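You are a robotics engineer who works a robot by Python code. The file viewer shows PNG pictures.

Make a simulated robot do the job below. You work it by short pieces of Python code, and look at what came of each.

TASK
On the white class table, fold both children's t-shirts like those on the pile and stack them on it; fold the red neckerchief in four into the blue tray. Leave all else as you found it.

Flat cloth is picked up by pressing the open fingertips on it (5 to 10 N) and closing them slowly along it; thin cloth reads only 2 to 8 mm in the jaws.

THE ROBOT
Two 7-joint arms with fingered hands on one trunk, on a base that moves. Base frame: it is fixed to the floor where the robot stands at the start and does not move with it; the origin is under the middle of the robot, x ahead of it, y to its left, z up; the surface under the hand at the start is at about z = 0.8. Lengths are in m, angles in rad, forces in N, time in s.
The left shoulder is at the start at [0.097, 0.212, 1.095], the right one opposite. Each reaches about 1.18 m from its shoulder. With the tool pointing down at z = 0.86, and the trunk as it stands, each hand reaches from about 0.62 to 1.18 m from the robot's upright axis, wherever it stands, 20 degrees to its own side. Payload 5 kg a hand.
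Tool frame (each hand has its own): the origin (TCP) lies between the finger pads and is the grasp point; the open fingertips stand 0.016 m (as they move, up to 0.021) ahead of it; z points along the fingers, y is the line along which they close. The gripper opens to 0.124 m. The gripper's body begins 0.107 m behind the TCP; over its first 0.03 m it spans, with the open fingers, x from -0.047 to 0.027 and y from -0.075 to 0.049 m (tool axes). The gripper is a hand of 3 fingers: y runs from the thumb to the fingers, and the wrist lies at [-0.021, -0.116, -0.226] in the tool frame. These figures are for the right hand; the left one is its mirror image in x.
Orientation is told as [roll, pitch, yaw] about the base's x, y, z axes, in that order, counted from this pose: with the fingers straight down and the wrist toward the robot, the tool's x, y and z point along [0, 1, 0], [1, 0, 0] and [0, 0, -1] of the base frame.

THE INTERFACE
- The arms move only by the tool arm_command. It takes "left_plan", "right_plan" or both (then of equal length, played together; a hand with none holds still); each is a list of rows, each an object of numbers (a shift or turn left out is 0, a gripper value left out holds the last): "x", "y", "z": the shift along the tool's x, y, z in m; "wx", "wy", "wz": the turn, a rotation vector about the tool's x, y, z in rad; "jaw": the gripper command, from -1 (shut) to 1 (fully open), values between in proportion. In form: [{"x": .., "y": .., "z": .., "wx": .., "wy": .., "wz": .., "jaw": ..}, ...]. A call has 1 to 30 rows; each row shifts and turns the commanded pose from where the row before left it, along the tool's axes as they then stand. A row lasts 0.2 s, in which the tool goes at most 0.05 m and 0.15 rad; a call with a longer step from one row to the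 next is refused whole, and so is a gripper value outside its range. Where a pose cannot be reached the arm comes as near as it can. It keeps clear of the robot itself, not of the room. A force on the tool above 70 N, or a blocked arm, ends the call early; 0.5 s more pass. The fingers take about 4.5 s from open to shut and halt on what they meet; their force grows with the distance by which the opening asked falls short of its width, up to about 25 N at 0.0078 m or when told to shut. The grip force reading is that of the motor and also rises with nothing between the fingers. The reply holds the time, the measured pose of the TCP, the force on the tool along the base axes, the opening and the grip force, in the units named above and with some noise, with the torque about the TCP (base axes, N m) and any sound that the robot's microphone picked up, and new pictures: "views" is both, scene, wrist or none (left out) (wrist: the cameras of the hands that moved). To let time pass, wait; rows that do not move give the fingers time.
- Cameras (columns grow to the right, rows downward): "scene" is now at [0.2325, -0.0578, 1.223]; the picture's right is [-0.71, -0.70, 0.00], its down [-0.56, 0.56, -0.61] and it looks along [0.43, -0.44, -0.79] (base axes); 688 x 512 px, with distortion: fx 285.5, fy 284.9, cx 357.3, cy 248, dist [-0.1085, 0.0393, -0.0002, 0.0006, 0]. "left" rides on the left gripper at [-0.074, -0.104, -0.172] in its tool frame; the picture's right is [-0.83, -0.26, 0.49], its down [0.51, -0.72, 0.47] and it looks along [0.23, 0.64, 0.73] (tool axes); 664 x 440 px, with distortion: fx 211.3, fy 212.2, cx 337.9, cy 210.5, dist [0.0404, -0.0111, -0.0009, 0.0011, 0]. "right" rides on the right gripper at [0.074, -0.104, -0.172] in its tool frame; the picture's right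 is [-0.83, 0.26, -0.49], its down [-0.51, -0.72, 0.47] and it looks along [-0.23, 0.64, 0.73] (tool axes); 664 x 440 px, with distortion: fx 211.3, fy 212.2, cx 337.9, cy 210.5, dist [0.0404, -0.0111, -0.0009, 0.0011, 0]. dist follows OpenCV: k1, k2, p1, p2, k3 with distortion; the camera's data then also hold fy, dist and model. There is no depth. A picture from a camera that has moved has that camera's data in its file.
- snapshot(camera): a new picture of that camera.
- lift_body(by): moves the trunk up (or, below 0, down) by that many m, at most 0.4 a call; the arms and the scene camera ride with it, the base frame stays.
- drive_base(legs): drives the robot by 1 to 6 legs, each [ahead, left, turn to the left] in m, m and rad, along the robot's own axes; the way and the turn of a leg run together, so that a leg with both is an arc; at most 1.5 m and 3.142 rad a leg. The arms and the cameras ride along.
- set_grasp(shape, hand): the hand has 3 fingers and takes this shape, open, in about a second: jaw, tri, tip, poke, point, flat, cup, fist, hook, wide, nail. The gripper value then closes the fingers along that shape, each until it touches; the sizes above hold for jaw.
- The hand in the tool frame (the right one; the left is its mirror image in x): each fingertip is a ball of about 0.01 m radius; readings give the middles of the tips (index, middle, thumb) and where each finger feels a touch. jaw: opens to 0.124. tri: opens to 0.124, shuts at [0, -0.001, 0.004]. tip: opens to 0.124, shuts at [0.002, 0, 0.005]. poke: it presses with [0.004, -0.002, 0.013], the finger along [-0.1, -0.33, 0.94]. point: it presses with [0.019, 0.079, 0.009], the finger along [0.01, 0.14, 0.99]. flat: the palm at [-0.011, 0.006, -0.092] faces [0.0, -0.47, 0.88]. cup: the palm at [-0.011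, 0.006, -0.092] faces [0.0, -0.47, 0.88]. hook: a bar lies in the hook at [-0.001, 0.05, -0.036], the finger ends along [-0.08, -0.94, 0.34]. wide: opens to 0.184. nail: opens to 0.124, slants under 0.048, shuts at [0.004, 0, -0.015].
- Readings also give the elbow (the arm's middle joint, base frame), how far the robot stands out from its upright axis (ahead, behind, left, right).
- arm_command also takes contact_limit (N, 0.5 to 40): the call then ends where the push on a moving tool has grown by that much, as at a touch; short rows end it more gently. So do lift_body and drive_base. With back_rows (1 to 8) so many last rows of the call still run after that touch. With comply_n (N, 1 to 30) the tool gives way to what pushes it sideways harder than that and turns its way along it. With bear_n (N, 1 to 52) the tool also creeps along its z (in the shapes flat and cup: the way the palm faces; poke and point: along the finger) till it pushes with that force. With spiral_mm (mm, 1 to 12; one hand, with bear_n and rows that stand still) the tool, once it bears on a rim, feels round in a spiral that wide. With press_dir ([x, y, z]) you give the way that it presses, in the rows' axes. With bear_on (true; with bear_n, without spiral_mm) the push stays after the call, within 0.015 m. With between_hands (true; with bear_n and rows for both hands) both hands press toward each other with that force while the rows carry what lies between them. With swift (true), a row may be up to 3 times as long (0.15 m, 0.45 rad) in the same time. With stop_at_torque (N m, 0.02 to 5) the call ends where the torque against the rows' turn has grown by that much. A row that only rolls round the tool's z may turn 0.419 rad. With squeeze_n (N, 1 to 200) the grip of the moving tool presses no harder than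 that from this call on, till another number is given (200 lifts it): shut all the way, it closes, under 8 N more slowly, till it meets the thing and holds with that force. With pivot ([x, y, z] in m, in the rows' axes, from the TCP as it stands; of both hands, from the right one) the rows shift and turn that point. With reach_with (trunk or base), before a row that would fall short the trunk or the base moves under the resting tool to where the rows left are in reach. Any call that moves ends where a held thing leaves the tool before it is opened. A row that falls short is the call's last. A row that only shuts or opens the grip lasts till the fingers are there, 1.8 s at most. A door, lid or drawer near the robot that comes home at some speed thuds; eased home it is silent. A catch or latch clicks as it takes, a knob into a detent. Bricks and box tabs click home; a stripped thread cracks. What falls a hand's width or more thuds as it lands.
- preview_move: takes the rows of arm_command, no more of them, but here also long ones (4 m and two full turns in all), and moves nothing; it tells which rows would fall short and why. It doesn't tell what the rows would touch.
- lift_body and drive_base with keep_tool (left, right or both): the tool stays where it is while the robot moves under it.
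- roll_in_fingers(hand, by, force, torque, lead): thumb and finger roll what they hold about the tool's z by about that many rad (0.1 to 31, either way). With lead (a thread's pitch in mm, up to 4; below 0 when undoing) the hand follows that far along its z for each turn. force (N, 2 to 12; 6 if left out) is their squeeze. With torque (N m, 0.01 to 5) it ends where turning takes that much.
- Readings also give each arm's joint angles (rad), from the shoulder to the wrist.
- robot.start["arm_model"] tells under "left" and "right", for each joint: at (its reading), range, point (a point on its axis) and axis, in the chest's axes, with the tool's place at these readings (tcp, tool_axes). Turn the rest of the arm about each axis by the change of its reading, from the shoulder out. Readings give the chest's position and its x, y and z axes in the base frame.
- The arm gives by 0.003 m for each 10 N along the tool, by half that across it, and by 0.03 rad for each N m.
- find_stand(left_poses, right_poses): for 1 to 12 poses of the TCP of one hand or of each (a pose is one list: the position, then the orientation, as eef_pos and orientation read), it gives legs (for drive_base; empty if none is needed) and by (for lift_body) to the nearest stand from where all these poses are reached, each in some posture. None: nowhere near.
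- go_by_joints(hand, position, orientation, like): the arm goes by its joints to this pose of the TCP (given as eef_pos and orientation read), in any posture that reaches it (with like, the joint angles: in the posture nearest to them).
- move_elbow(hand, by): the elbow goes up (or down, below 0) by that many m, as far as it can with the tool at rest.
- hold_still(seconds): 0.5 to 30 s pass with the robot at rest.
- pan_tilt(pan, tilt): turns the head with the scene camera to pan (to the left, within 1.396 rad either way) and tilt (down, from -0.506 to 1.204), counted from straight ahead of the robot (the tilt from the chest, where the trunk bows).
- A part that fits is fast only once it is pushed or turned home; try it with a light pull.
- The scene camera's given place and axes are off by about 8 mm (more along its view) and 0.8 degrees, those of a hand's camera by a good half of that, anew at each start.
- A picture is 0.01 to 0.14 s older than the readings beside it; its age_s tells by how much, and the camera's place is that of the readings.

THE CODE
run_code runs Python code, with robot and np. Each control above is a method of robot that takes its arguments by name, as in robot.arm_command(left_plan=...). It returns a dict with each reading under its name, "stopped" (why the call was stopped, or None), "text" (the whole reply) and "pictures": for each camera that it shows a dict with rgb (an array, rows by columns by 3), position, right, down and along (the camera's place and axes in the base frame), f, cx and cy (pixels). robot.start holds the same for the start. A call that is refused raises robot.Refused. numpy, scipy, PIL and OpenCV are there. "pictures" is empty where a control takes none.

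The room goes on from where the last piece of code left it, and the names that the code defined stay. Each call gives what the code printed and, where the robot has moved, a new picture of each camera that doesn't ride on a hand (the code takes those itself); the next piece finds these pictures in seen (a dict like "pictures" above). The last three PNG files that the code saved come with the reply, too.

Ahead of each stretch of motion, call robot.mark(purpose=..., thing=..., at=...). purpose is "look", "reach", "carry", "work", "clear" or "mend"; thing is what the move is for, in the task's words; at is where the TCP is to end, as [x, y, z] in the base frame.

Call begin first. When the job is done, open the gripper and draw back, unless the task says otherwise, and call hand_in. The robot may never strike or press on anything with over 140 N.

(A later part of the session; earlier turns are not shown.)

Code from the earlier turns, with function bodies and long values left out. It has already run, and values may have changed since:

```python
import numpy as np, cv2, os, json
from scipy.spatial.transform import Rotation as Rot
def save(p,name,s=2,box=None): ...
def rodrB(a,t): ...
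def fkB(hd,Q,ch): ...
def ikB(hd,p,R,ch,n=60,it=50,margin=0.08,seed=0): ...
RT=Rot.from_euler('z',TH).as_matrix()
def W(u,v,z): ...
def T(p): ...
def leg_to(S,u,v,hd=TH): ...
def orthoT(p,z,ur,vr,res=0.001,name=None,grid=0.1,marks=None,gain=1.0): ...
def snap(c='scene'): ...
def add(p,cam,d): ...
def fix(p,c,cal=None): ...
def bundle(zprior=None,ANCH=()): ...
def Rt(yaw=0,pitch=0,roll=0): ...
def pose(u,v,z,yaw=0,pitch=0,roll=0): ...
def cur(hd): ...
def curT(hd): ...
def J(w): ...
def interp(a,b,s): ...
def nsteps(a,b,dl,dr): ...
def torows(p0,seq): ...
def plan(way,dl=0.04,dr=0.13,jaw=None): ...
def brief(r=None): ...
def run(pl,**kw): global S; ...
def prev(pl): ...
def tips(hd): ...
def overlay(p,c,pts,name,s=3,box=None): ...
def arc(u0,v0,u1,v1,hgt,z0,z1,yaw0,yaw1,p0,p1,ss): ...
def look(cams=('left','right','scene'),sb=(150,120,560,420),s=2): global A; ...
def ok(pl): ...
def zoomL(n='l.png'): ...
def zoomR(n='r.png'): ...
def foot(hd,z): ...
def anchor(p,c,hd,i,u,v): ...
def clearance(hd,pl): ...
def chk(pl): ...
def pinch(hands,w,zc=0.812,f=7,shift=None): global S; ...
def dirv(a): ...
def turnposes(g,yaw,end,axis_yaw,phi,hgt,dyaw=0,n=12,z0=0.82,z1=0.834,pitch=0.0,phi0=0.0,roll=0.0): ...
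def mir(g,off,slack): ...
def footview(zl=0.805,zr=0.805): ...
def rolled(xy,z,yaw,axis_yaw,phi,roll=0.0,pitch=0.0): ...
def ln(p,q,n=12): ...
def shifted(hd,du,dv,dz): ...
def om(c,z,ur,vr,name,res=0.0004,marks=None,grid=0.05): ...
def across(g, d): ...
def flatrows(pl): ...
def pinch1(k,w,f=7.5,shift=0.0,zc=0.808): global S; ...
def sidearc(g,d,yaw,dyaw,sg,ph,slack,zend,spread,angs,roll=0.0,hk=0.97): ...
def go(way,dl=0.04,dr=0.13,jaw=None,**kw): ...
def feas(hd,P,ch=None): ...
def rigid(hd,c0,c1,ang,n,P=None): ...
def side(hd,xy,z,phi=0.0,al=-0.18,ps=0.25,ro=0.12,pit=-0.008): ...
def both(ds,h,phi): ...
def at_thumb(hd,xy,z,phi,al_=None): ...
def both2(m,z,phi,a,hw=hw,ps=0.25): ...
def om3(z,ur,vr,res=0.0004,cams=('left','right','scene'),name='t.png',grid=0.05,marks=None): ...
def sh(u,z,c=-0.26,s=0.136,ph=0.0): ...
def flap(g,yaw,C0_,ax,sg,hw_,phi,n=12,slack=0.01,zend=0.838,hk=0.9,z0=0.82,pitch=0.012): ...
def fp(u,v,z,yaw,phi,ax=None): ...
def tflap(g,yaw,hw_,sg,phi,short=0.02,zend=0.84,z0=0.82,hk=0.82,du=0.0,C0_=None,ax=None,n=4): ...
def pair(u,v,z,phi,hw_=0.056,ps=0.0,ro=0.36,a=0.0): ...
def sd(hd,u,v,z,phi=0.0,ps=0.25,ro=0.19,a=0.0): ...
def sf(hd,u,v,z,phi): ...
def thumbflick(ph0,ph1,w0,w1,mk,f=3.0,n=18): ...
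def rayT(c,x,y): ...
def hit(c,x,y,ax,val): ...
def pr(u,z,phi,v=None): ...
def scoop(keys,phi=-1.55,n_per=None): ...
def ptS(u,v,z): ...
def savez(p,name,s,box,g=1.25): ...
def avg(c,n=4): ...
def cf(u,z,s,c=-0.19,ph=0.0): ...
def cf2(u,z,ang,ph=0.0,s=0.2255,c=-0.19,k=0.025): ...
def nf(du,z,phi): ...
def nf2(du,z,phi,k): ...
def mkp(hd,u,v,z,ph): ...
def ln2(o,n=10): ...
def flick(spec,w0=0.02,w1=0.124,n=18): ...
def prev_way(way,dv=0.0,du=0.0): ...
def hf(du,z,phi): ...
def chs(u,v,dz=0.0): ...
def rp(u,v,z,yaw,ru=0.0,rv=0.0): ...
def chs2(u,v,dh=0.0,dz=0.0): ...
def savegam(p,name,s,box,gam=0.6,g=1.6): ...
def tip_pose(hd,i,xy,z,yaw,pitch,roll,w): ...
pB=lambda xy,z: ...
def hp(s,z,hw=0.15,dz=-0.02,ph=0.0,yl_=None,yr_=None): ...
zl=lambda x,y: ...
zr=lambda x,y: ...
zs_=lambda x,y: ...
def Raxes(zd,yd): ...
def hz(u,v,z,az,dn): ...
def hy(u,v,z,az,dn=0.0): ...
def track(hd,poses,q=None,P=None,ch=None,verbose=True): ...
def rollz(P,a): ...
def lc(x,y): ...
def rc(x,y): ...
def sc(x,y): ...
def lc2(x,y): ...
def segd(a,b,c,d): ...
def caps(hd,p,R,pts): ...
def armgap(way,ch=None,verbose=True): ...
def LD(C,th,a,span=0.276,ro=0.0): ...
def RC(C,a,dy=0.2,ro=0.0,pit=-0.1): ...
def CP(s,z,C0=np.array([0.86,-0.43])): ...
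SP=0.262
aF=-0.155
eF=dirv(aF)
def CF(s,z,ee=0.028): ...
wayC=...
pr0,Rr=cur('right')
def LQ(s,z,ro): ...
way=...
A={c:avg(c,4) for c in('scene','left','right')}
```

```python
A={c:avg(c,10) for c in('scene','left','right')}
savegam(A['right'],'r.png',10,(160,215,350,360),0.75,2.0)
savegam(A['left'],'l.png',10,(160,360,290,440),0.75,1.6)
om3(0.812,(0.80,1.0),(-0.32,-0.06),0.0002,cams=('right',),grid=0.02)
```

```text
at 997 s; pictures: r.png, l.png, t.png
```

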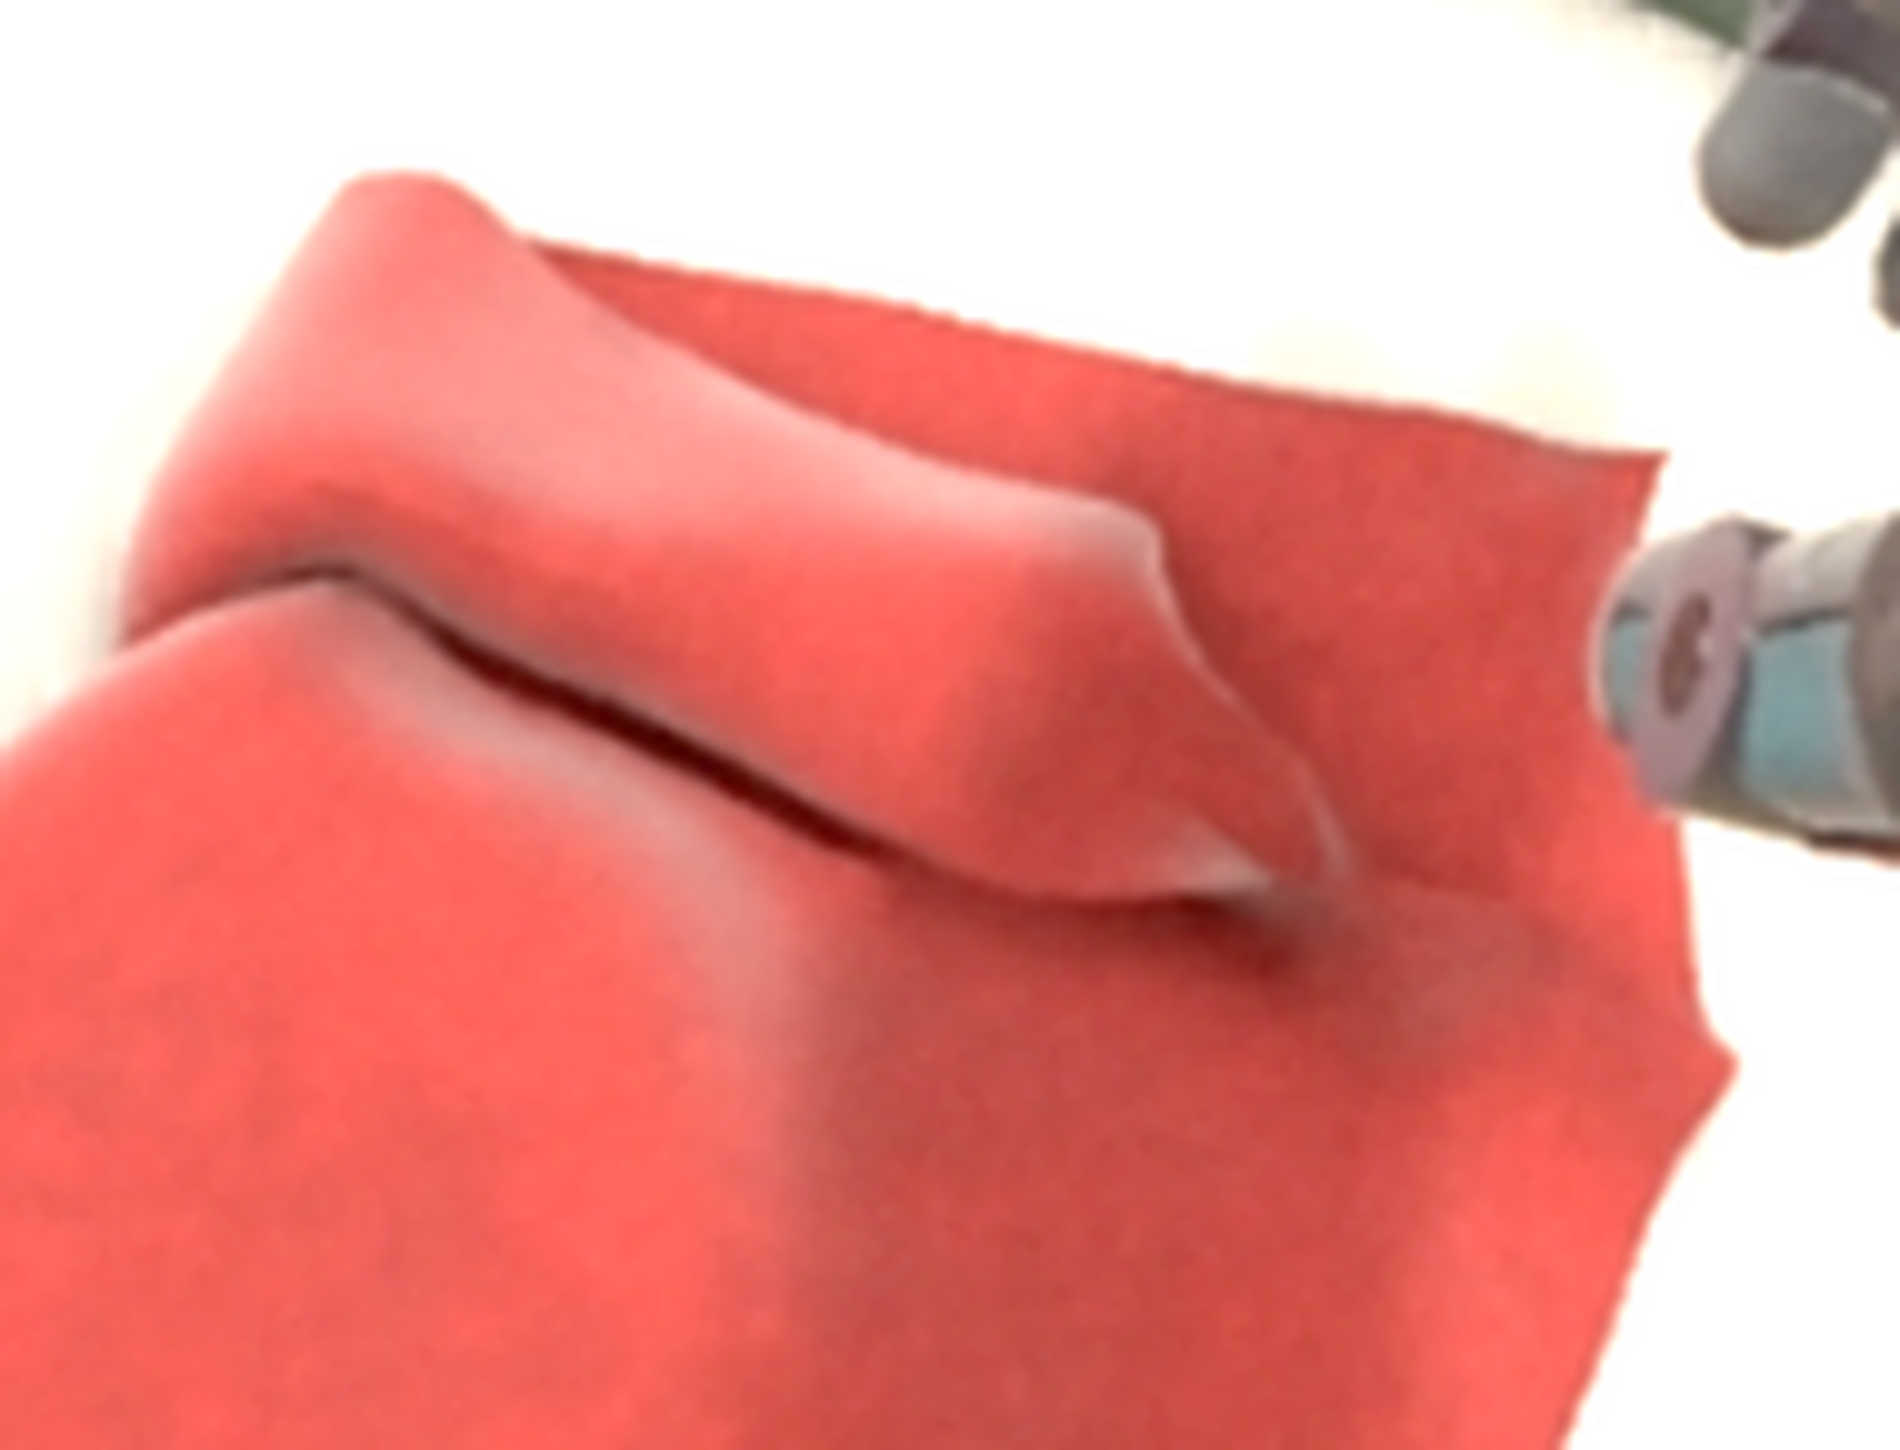

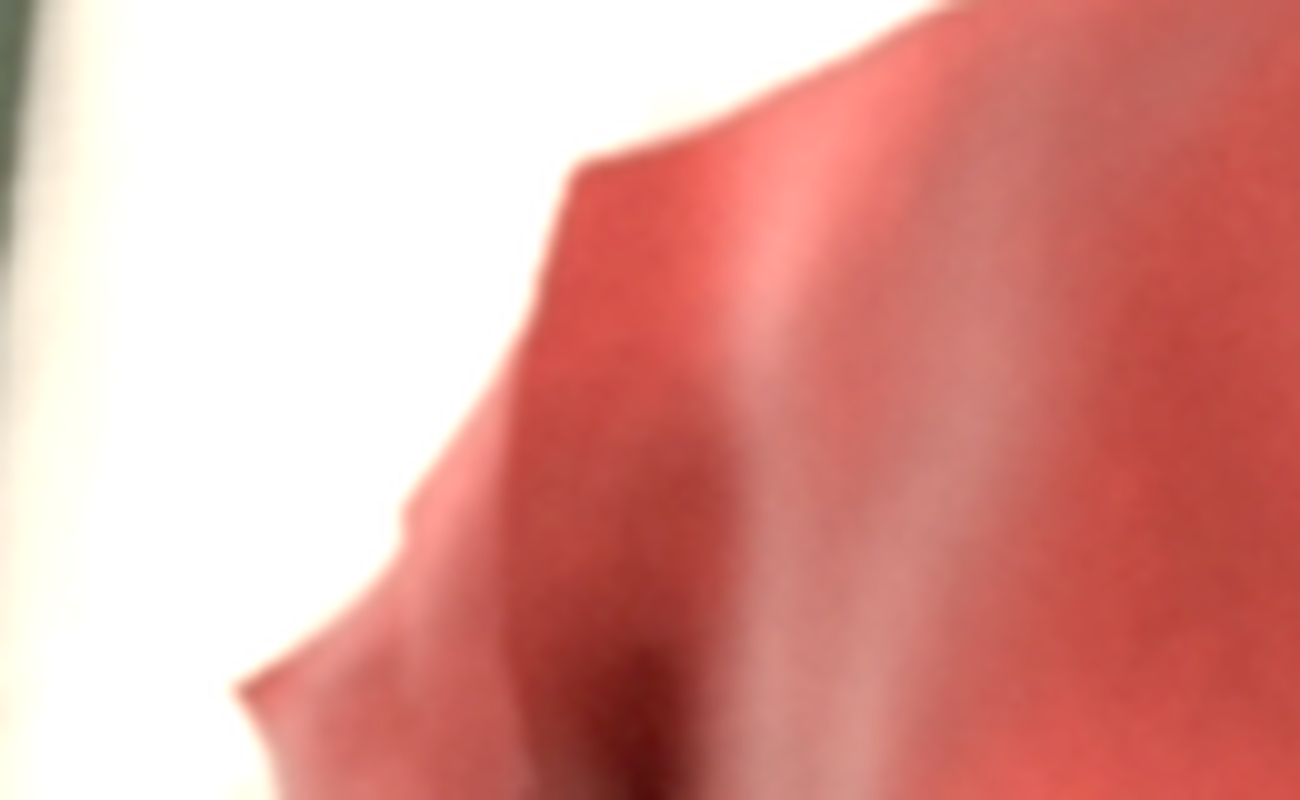

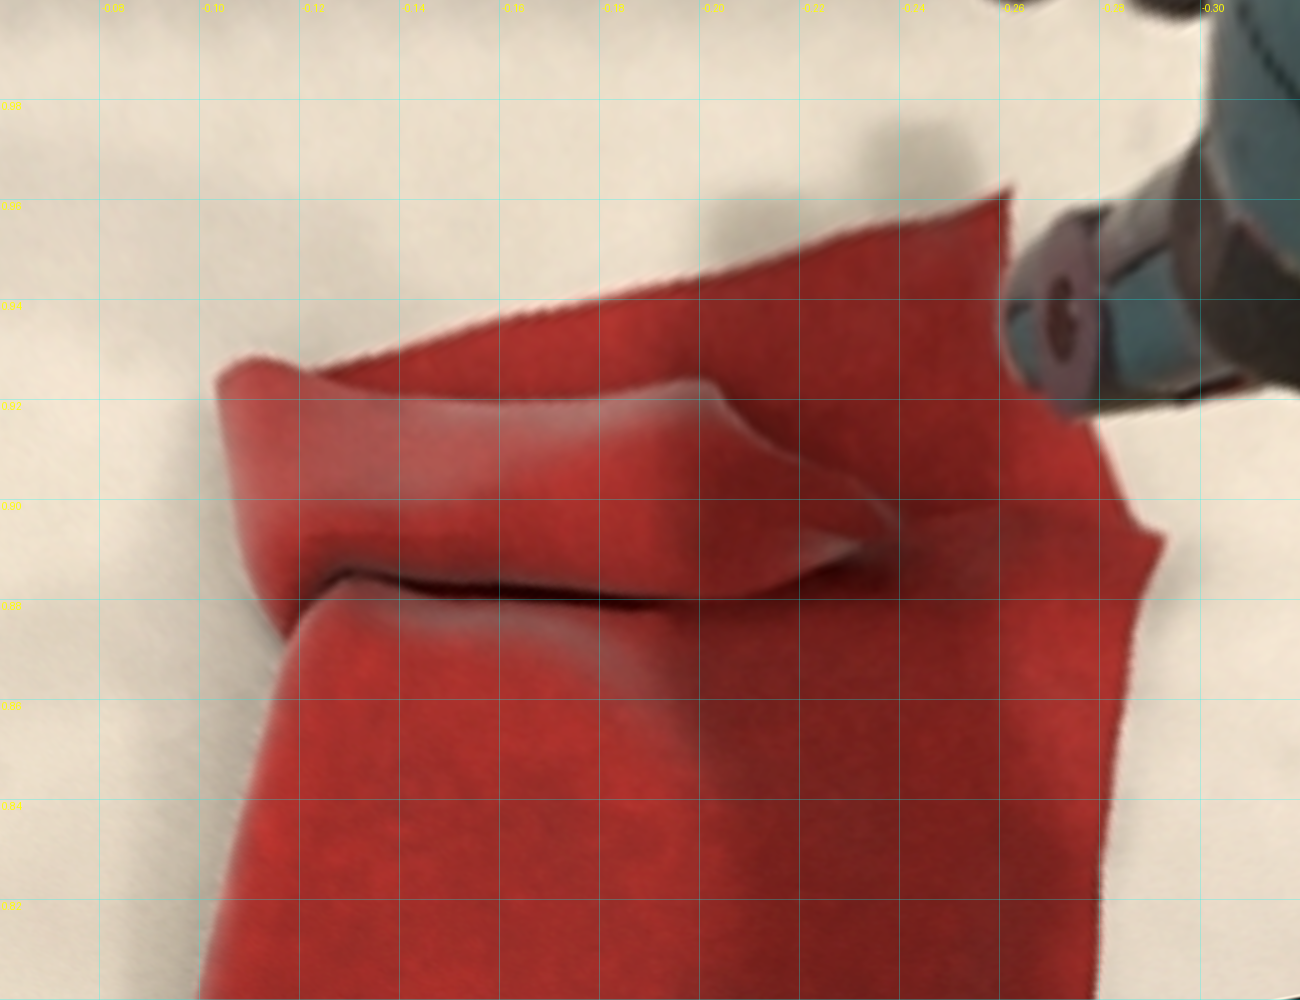

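```python
PR=tip_pose('right',0,(0.911,-0.127),0.85,0.05,0.25,0,0.031)
PL=rp(0.70,-0.142,0.85,aF-np.pi/2)
way={'left':[(W(0.66,-0.2,0.89),PL[1]),PL],'right':[(PR[0]+W(0,-0.05,0.045),interp(cur('right'),PR,0.6)[1]),PR]}
armgap(way); print(prev_way(way))
robot.mark(purpose='mend',thing='red neckerchief',at=list(map(float,PR[0])))
go(way,dl=0.025,dr=0.1,jaw={'left':J(0.06)})
print(tips('left'),tips('right'))
A={c:avg(c,4) for c in('scene','left','right')}
om3(0.815,(0.80,1.0),(-0.32,-0.06),0.0003,cams=('right','left'),grid=0.02,marks=[t[:2] for t in tips('right')])
save(A['right'],'r.png',2)
```

```text
0 (0.04, 'wrist', 'cam') {'left': 0, 'right': 0} L [ 1.3  0.4 -1.1  1.6  1.4 -1.2 -0.8] R [ 1.4  0.5 -1.2  1.3  0.8 -1.2  0.8]
1 (0.023, 'wrist', 'cam') {'left': 0, 'right': 0} L [ 1.2  0.5 -1.1  1.5  1.5 -1.2 -0.9] R [ 1.4  0.3 -1.2  1.1  0.8 -1.2  0.8]
every row is in reach
reach True {'left': (0.128, 'palm', 'table', 7), 'right': (0.124, 'palm', 'rail', 7)}
t 999.4 stopped None
  left [ 0.7006 -0.1421  0.8499 -1.725   0.007  -0.002 ] F [0.8, -0.3, -0.3] w 0.0585 g 0.0 elb [0.43 0.28 1.07]
  right [ 0.8893 -0.136   0.8511  0.047   0.255   0.004 ] F [1.2, 0.3, 0.2] w 0.0312 g 0.2 elb [ 0.49 -0.44  1.13]
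[[ 0.6864 -0.1792  0.8444]
 [ 0.7107 -0.1833  0.8442]
 [ 0.7064 -0.1029  0.8474]] [[ 0.9109 -0.1276  0.8401]
 [ 0.9127 -0.151   0.8406]
 [ 0.8627 -0.1372  0.8534]]
at 999 s; pictures: scene, t.png, r.png
```

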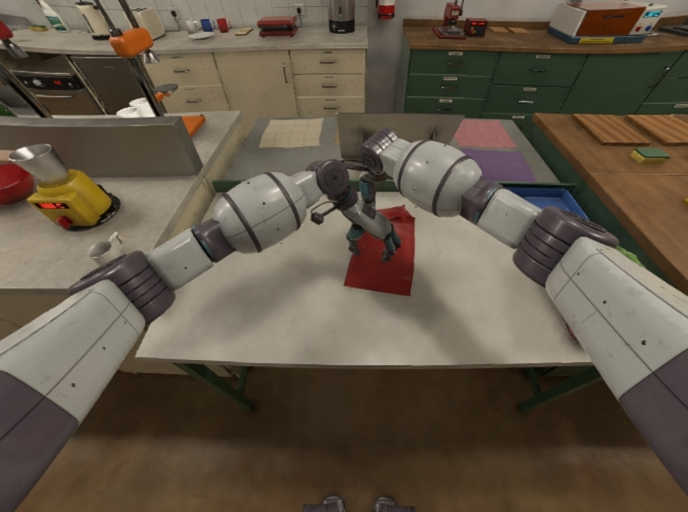

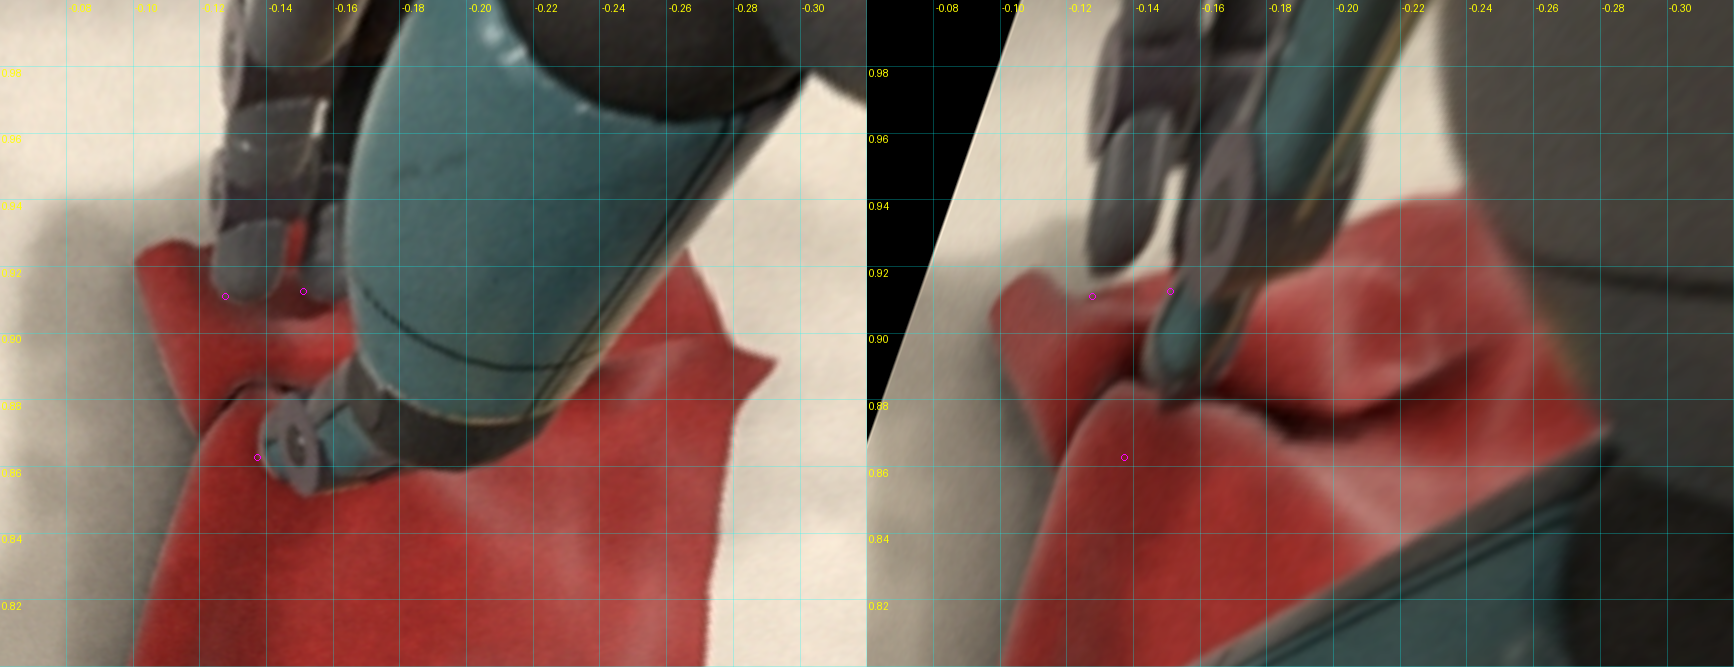

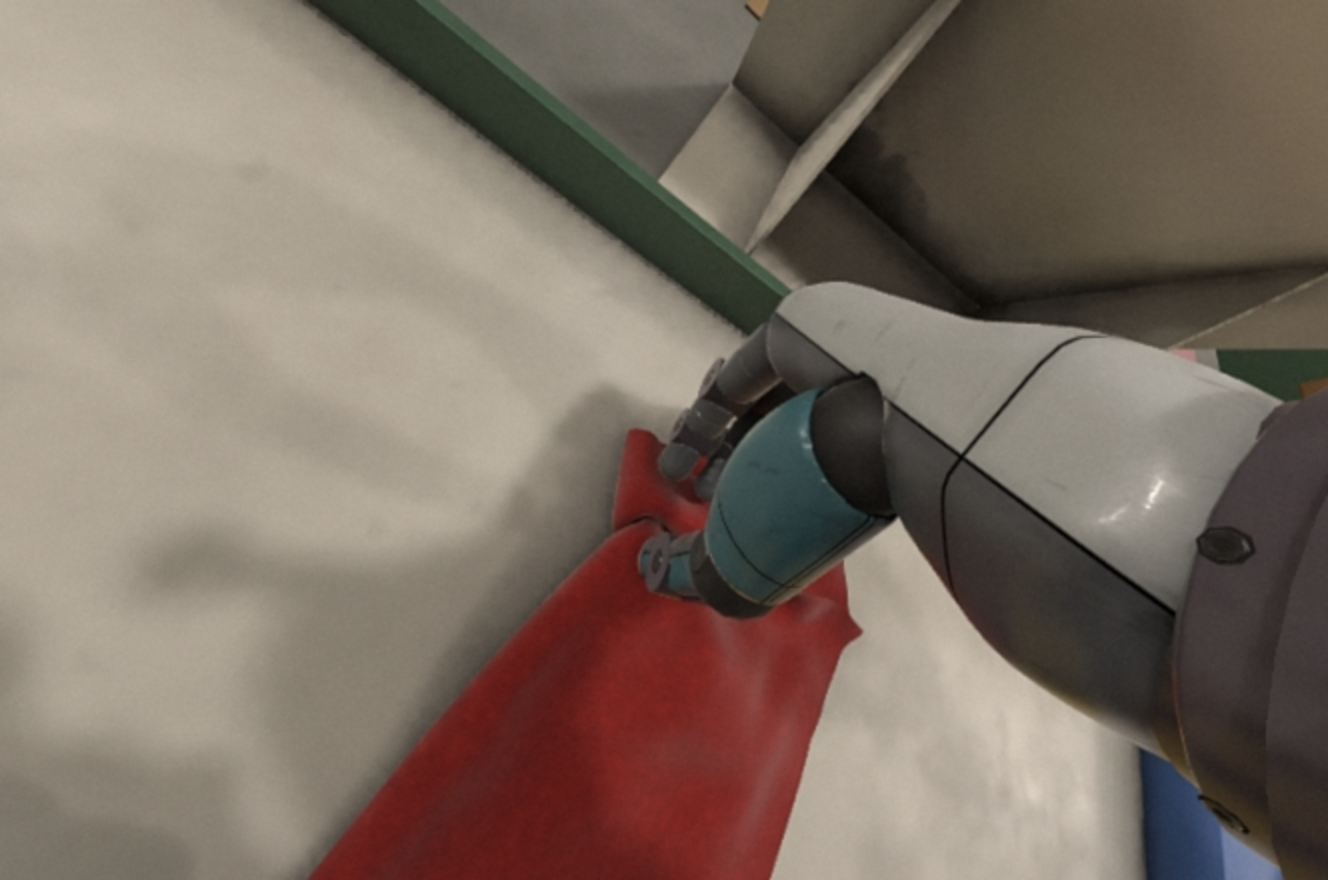

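```python
pR,RR=cur('right'); pL,RL=cur('left')
run(plan({'right':[(pR+W(-0.001,0,-0.012),RR)],'left':[(pL+W(0,0,-0.02),RL)]},dl=0.01))
pR,RR=cur('right')
run(plan({'right':[(np.array([pR[0],pR[1],0.815]),RR)]},dl=0.004),contact_limit=2.5)
pd=[float(x) for x in cur('right')[1].T@np.array([0,0,-1.])]
S=robot.arm_command(right_plan=[{}]*3,bear_n=4.5,bear_on=True,press_dir=pd); brief(); print(tips('right'))
pL,RL=cur('left')
run(plan({'left':[(np.array([pL[0],pL[1],0.808]),RL)]},dl=0.004),contact_limit=2.5)
pl=flatrows(plan({'left':[shifted('left',*(-0.04*eF),0)]},dl=0.005))
robot.mark(purpose='mend',thing='red neckerchief',at=list(map(float,shifted('left',*(-0.06*eF),0)[0])))
S=robot.arm_command(left_plan=[{}]*2+pl['left_plan'],bear_n=4,bear_on=True); brief()
A={c:avg(c,4) for c in('scene','left','right')}
om3(0.81,(0.50,1.0),(-0.38,0.0),0.0006,cams=('scene','right','left'))
save(A['right'],'r.png',2)
```

```text
t 1000.3 stopped None
  left [ 0.6998 -0.1427  0.8307 -1.725   0.009   0.    ] F [0.6, -0.2, -0.2] w 0.0585 g 0.1 elb [0.42 0.28 1.06]
  right [ 0.8875 -0.137   0.8396  0.047   0.251   0.004 ] F [0.8, 0.5, 0.4] w 0.0312 g 0.0 elb [ 0.49 -0.44  1.12]
t 1002.0 stopped stopped in row 6 (right hand): the force on the tool changed by as much as was asked; the commanded pose now lies on the row's line, as far along as the tool got
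  left [ 0.6997 -0.1429  0.8305 -1.725   0.009  -0.002 ] F [0.8, -0.1, -0.1] w 0.0585 g 0.0 elb [0.42 0.28 1.06]
  right [ 0.8875 -0.1366  0.8255  0.047   0.251   0.004 ] F [0.5, 0.1, 1.6] w 0.0308 g 0.0 elb [ 0.49 -0.44  1.12]
t 1002.7 stopped None
  left [ 0.6994 -0.1427  0.8306 -1.725   0.009   0.    ] F [0.6, -0.1, -0.1] w 0.0585 g 0.1 elb [0.42 0.28 1.06]
  right [ 0.8878 -0.1366  0.8253  0.047   0.249   0.006 ] F [0.6, 0.0, 3.5] w 0.0304 g 0.1 elb [ 0.49 -0.44  1.12]
[[ 0.9089 -0.1269  0.8152]
 [ 0.9112 -0.1516  0.8149]
 [ 0.8612 -0.1377  0.8274]]
t 1004.4 stopped stopped in row 6 (left hand): the force on the tool changed by as much as was asked; the commanded pose now lies on the row's line, as far along as the tool got
  left [ 0.6989 -0.1429  0.8159 -1.725   0.007  -0.002 ] F [0.8, -0.2, 0.7] w 0.0585 g 0.0 elb [0.42 0.27 1.06]
  right [ 0.8877 -0.1364  0.8252  0.049   0.248   0.007 ] F [0.5, 1.0, 4.4] w 0.0308 g 0.1 elb [ 0.49 -0.44  1.12]
t 1006.9 stopped None
  left [ 0.6608 -0.1365  0.8161 -1.723   0.003   0.002 ] F [1.4, -0.5, 4.0] w 0.0597 g 0.1 elb [0.4  0.3  1.05]
  right [ 0.8873 -0.1376  0.8261  0.047   0.249   0.005 ] F [-0.4, 0.2, 3.0] w 0.0308 g 0.1 elb [ 0.49 -0.44  1.12]
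at 1007 s; pictures: scene, t.png, r.png
```

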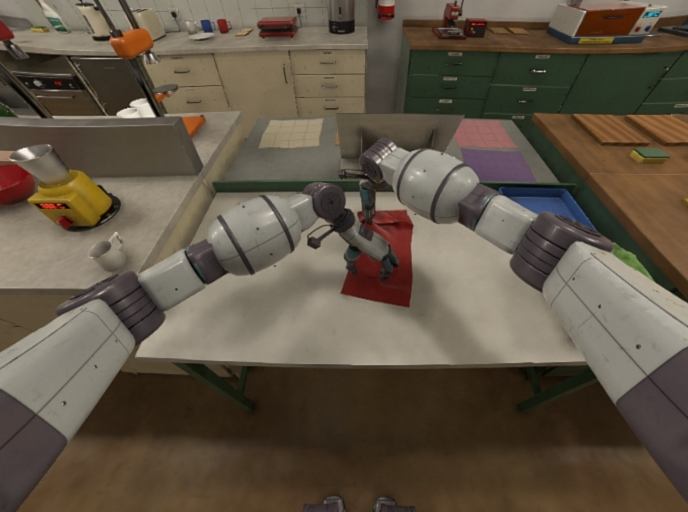

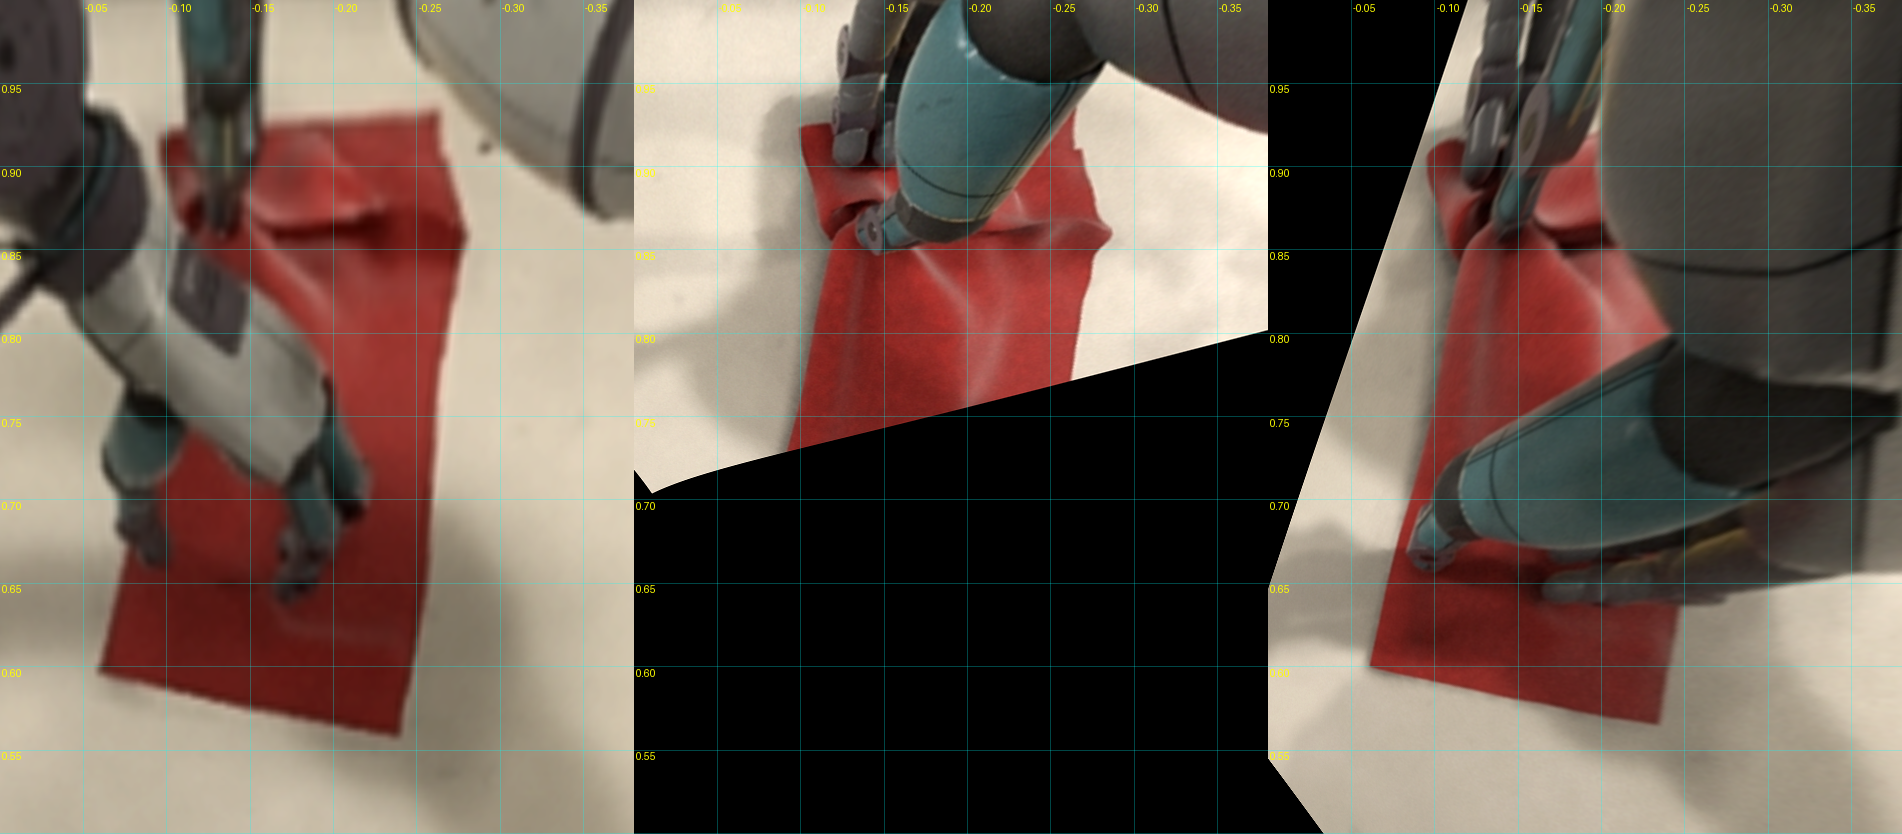

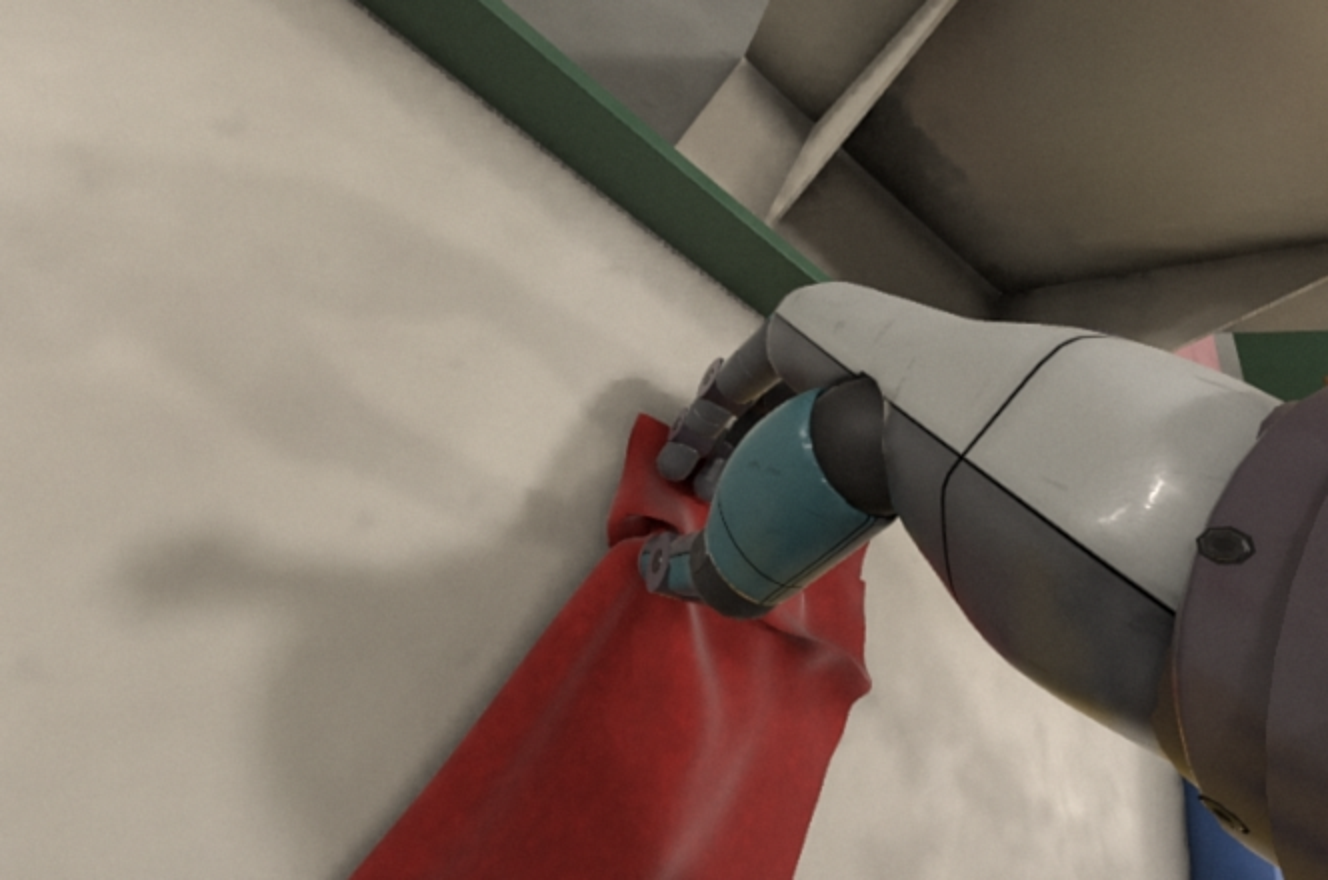

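```python
pL,RL=cur('left')
R2=Rot.from_rotvec(RT@np.array([*eF,0])*(-0.045)).as_matrix()@RL
print('thumb dz',(R2@np.array([0,-0.04,0.003]))[2],'fingers dz',(R2@np.array([0,0.04,0.005]))[2])
way={'left':[(pL+W(*(-0.004*eF),0),R2),(pL+W(*(-0.045*eF),0),R2)]}
pl=plan(way,dl=0.005,dr=0.02)
S=robot.arm_command(left_plan=pl['left_plan'],bear_n=5,bear_on=True); brief()
A={c:avg(c,4) for c in('scene','left','right')}
om3(0.81,(0.50,1.0),(-0.38,0.0),0.0006,cams=('scene','right','left'))
save(A['right'],'r.png',2)
```

```text
thumb dz -0.004676848235875295 fingers dz -0.003316082823861805
t 1009.7 stopped None
  left [ 0.616  -0.13    0.8166 -1.723  -0.029   0.003 ] F [1.8, -0.9, 4.4] w 0.0604 g 0.0 elb [0.37 0.33 1.04]
  right [ 0.8873 -0.1372  0.8256  0.047   0.248   0.005 ] F [0.3, -0.4, 3.5] w 0.0308 g 0.0 elb [ 0.49 -0.44  1.12]
at 1010 s; pictures: scene, t.png, r.png
```

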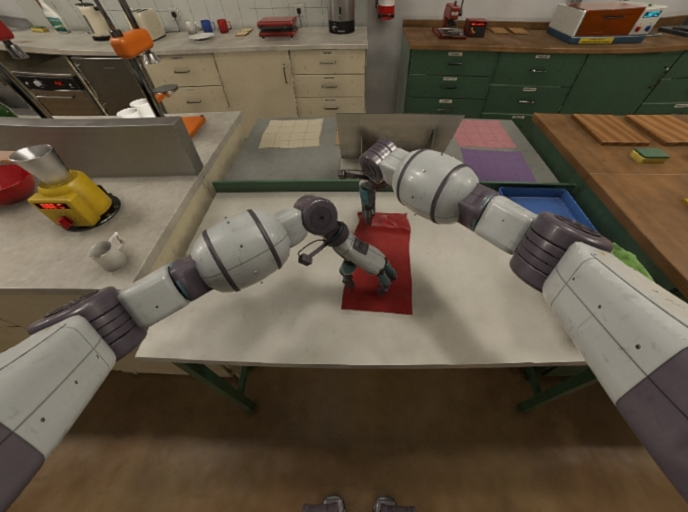

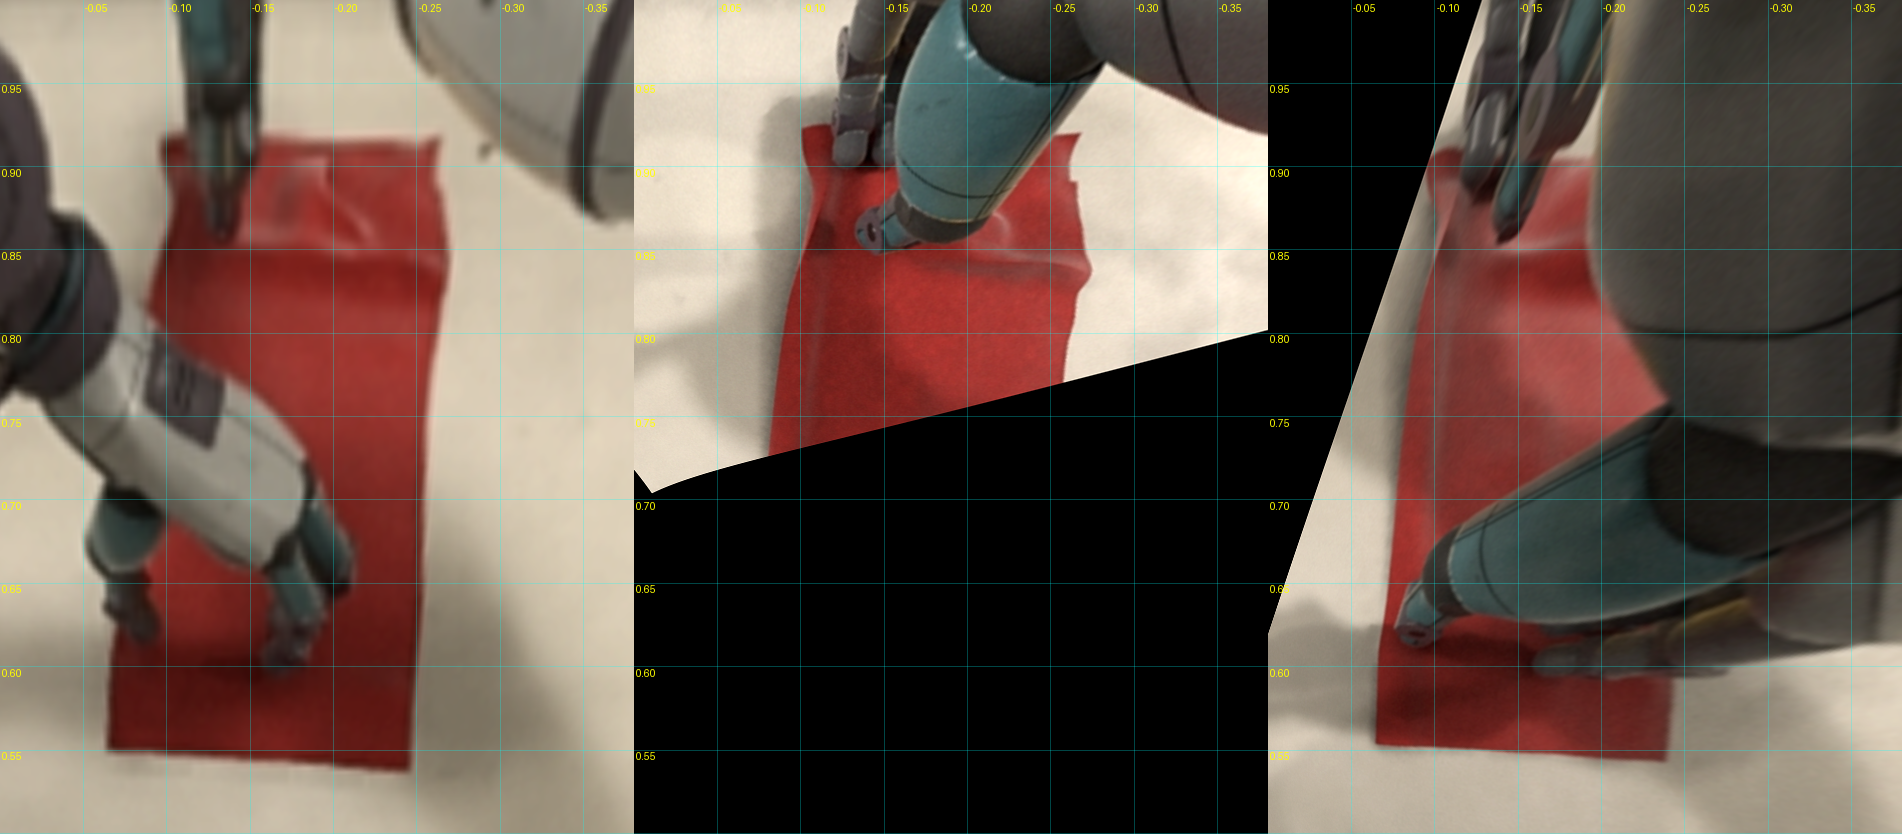

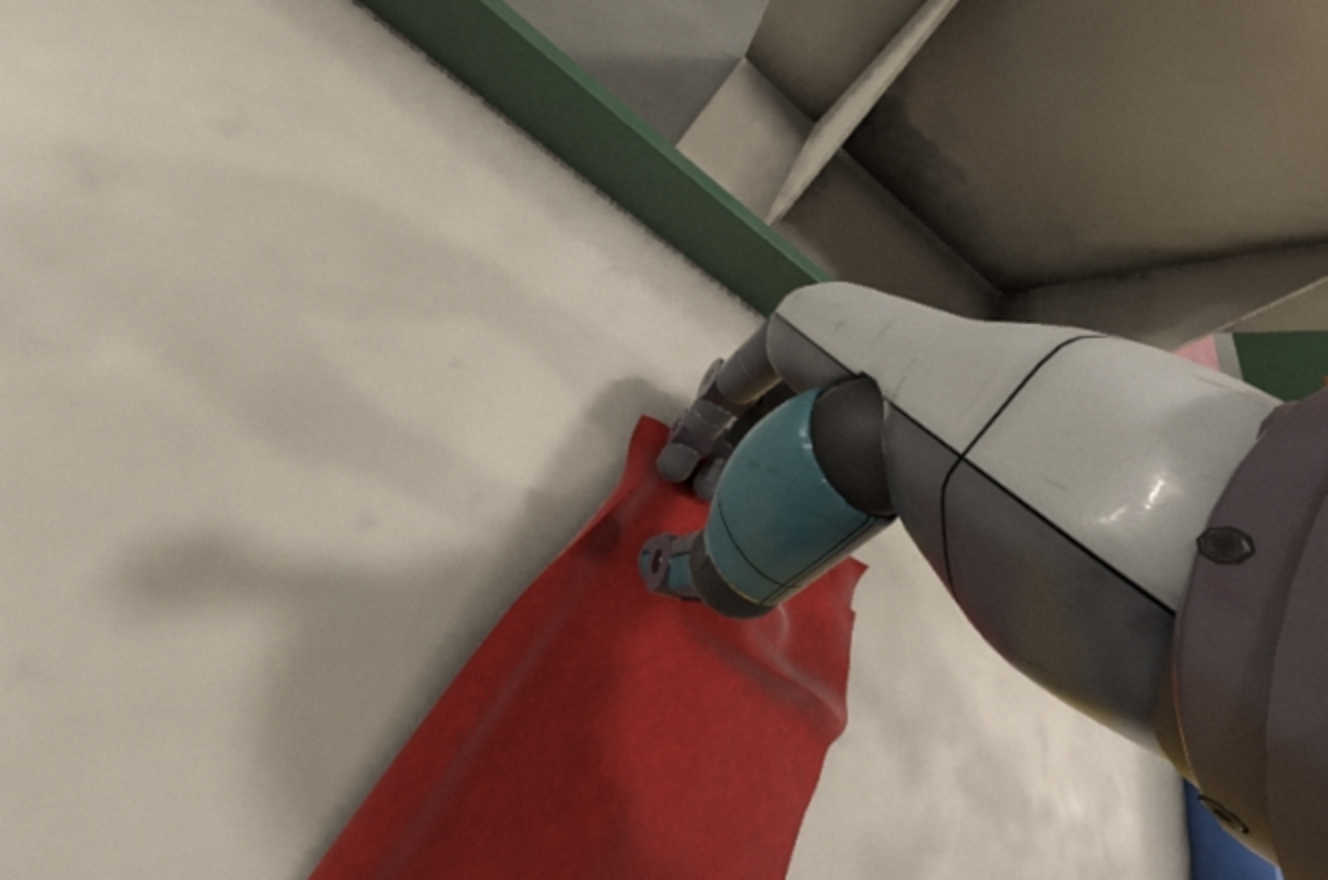

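```python
def RT_(u,v,z): return tip_pose('right',0,(u,v),z,-0.05,0.25,0,0.031)
wr=[RT_(0.905,-0.135,0.85),RT_(0.80,-0.215,0.85),RT_(0.80,-0.225,0.829),RT_(0.925,-0.232,0.8275),RT_(0.935,-0.232,0.87)]
armgap({'left':[cur('left')]*5,'right':wr})
robot.mark(purpose='mend',thing='red neckerchief',at=list(map(float,wr[3][0])))
go({'right':wr},dl=[0.015,0.03,0.012,0.009,0.022])
A={c:avg(c,4) for c in('scene','left','right')}
om3(0.81,(0.50,1.0),(-0.38,0.0),0.0006,cams=('scene','right','left'))
save(A['right'],'r.png',2)
```

```text
0 (0.103, 'wrist', 'cam') {'left': 0, 'right': 0} L [ 1.1  0.6 -1.1  1.7  1.4 -1.2 -0.9] R [ 1.4  0.3 -1.2  1.2  0.8 -1.3  0.9]
1 (0.069, 'palm', 'cam') {'left': 0, 'right': 0} L [ 1.1  0.6 -1.1  1.7  1.4 -1.2 -0.9] R [ 1.3  0.6 -1.2  1.6  0.8 -1.4  1. ]
2 (0.067, 'palm', 'cam') {'left': 0, 'right': 0} L [ 1.1  0.6 -1.1  1.7  1.4 -1.2 -0.9] R [ 1.3  0.6 -1.2  1.6  0.8 -1.3  1. ]
3 (0.085, 'palm', 'cam') {'left': 0, 'right': 0} L [ 1.1  0.6 -1.1  1.7  1.4 -1.2 -0.9] R [ 1.4  0.4 -1.2  1.1  0.9 -1.2  0.8]
4 (0.171, 'wrist', 'cam') {'left': 0, 'right': 0} L [ 1.1  0.6 -1.1  1.7  1.4 -1.2 -0.9] R [ 1.4  0.4 -1.2  1.1  0.9 -1.2  0.7]
reach True {'right': (0.099, 'palm', 'rail', 22)}
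t 1015.5 stopped None
  left [ 0.6156 -0.1301  0.8165 -1.721  -0.032   0.002 ] F [0.5, -0.2, 6.0] w 0.06 g 0.0 elb [0.37 0.33 1.04]
  right [ 0.9116 -0.2402  0.8679 -0.048   0.253  -0.004 ] F [0.3, 0.1, 0.1] w 0.0308 g 0.0 elb [ 0.48 -0.49  1.14]
at 1015 s; pictures: scene, t.png, r.png
```

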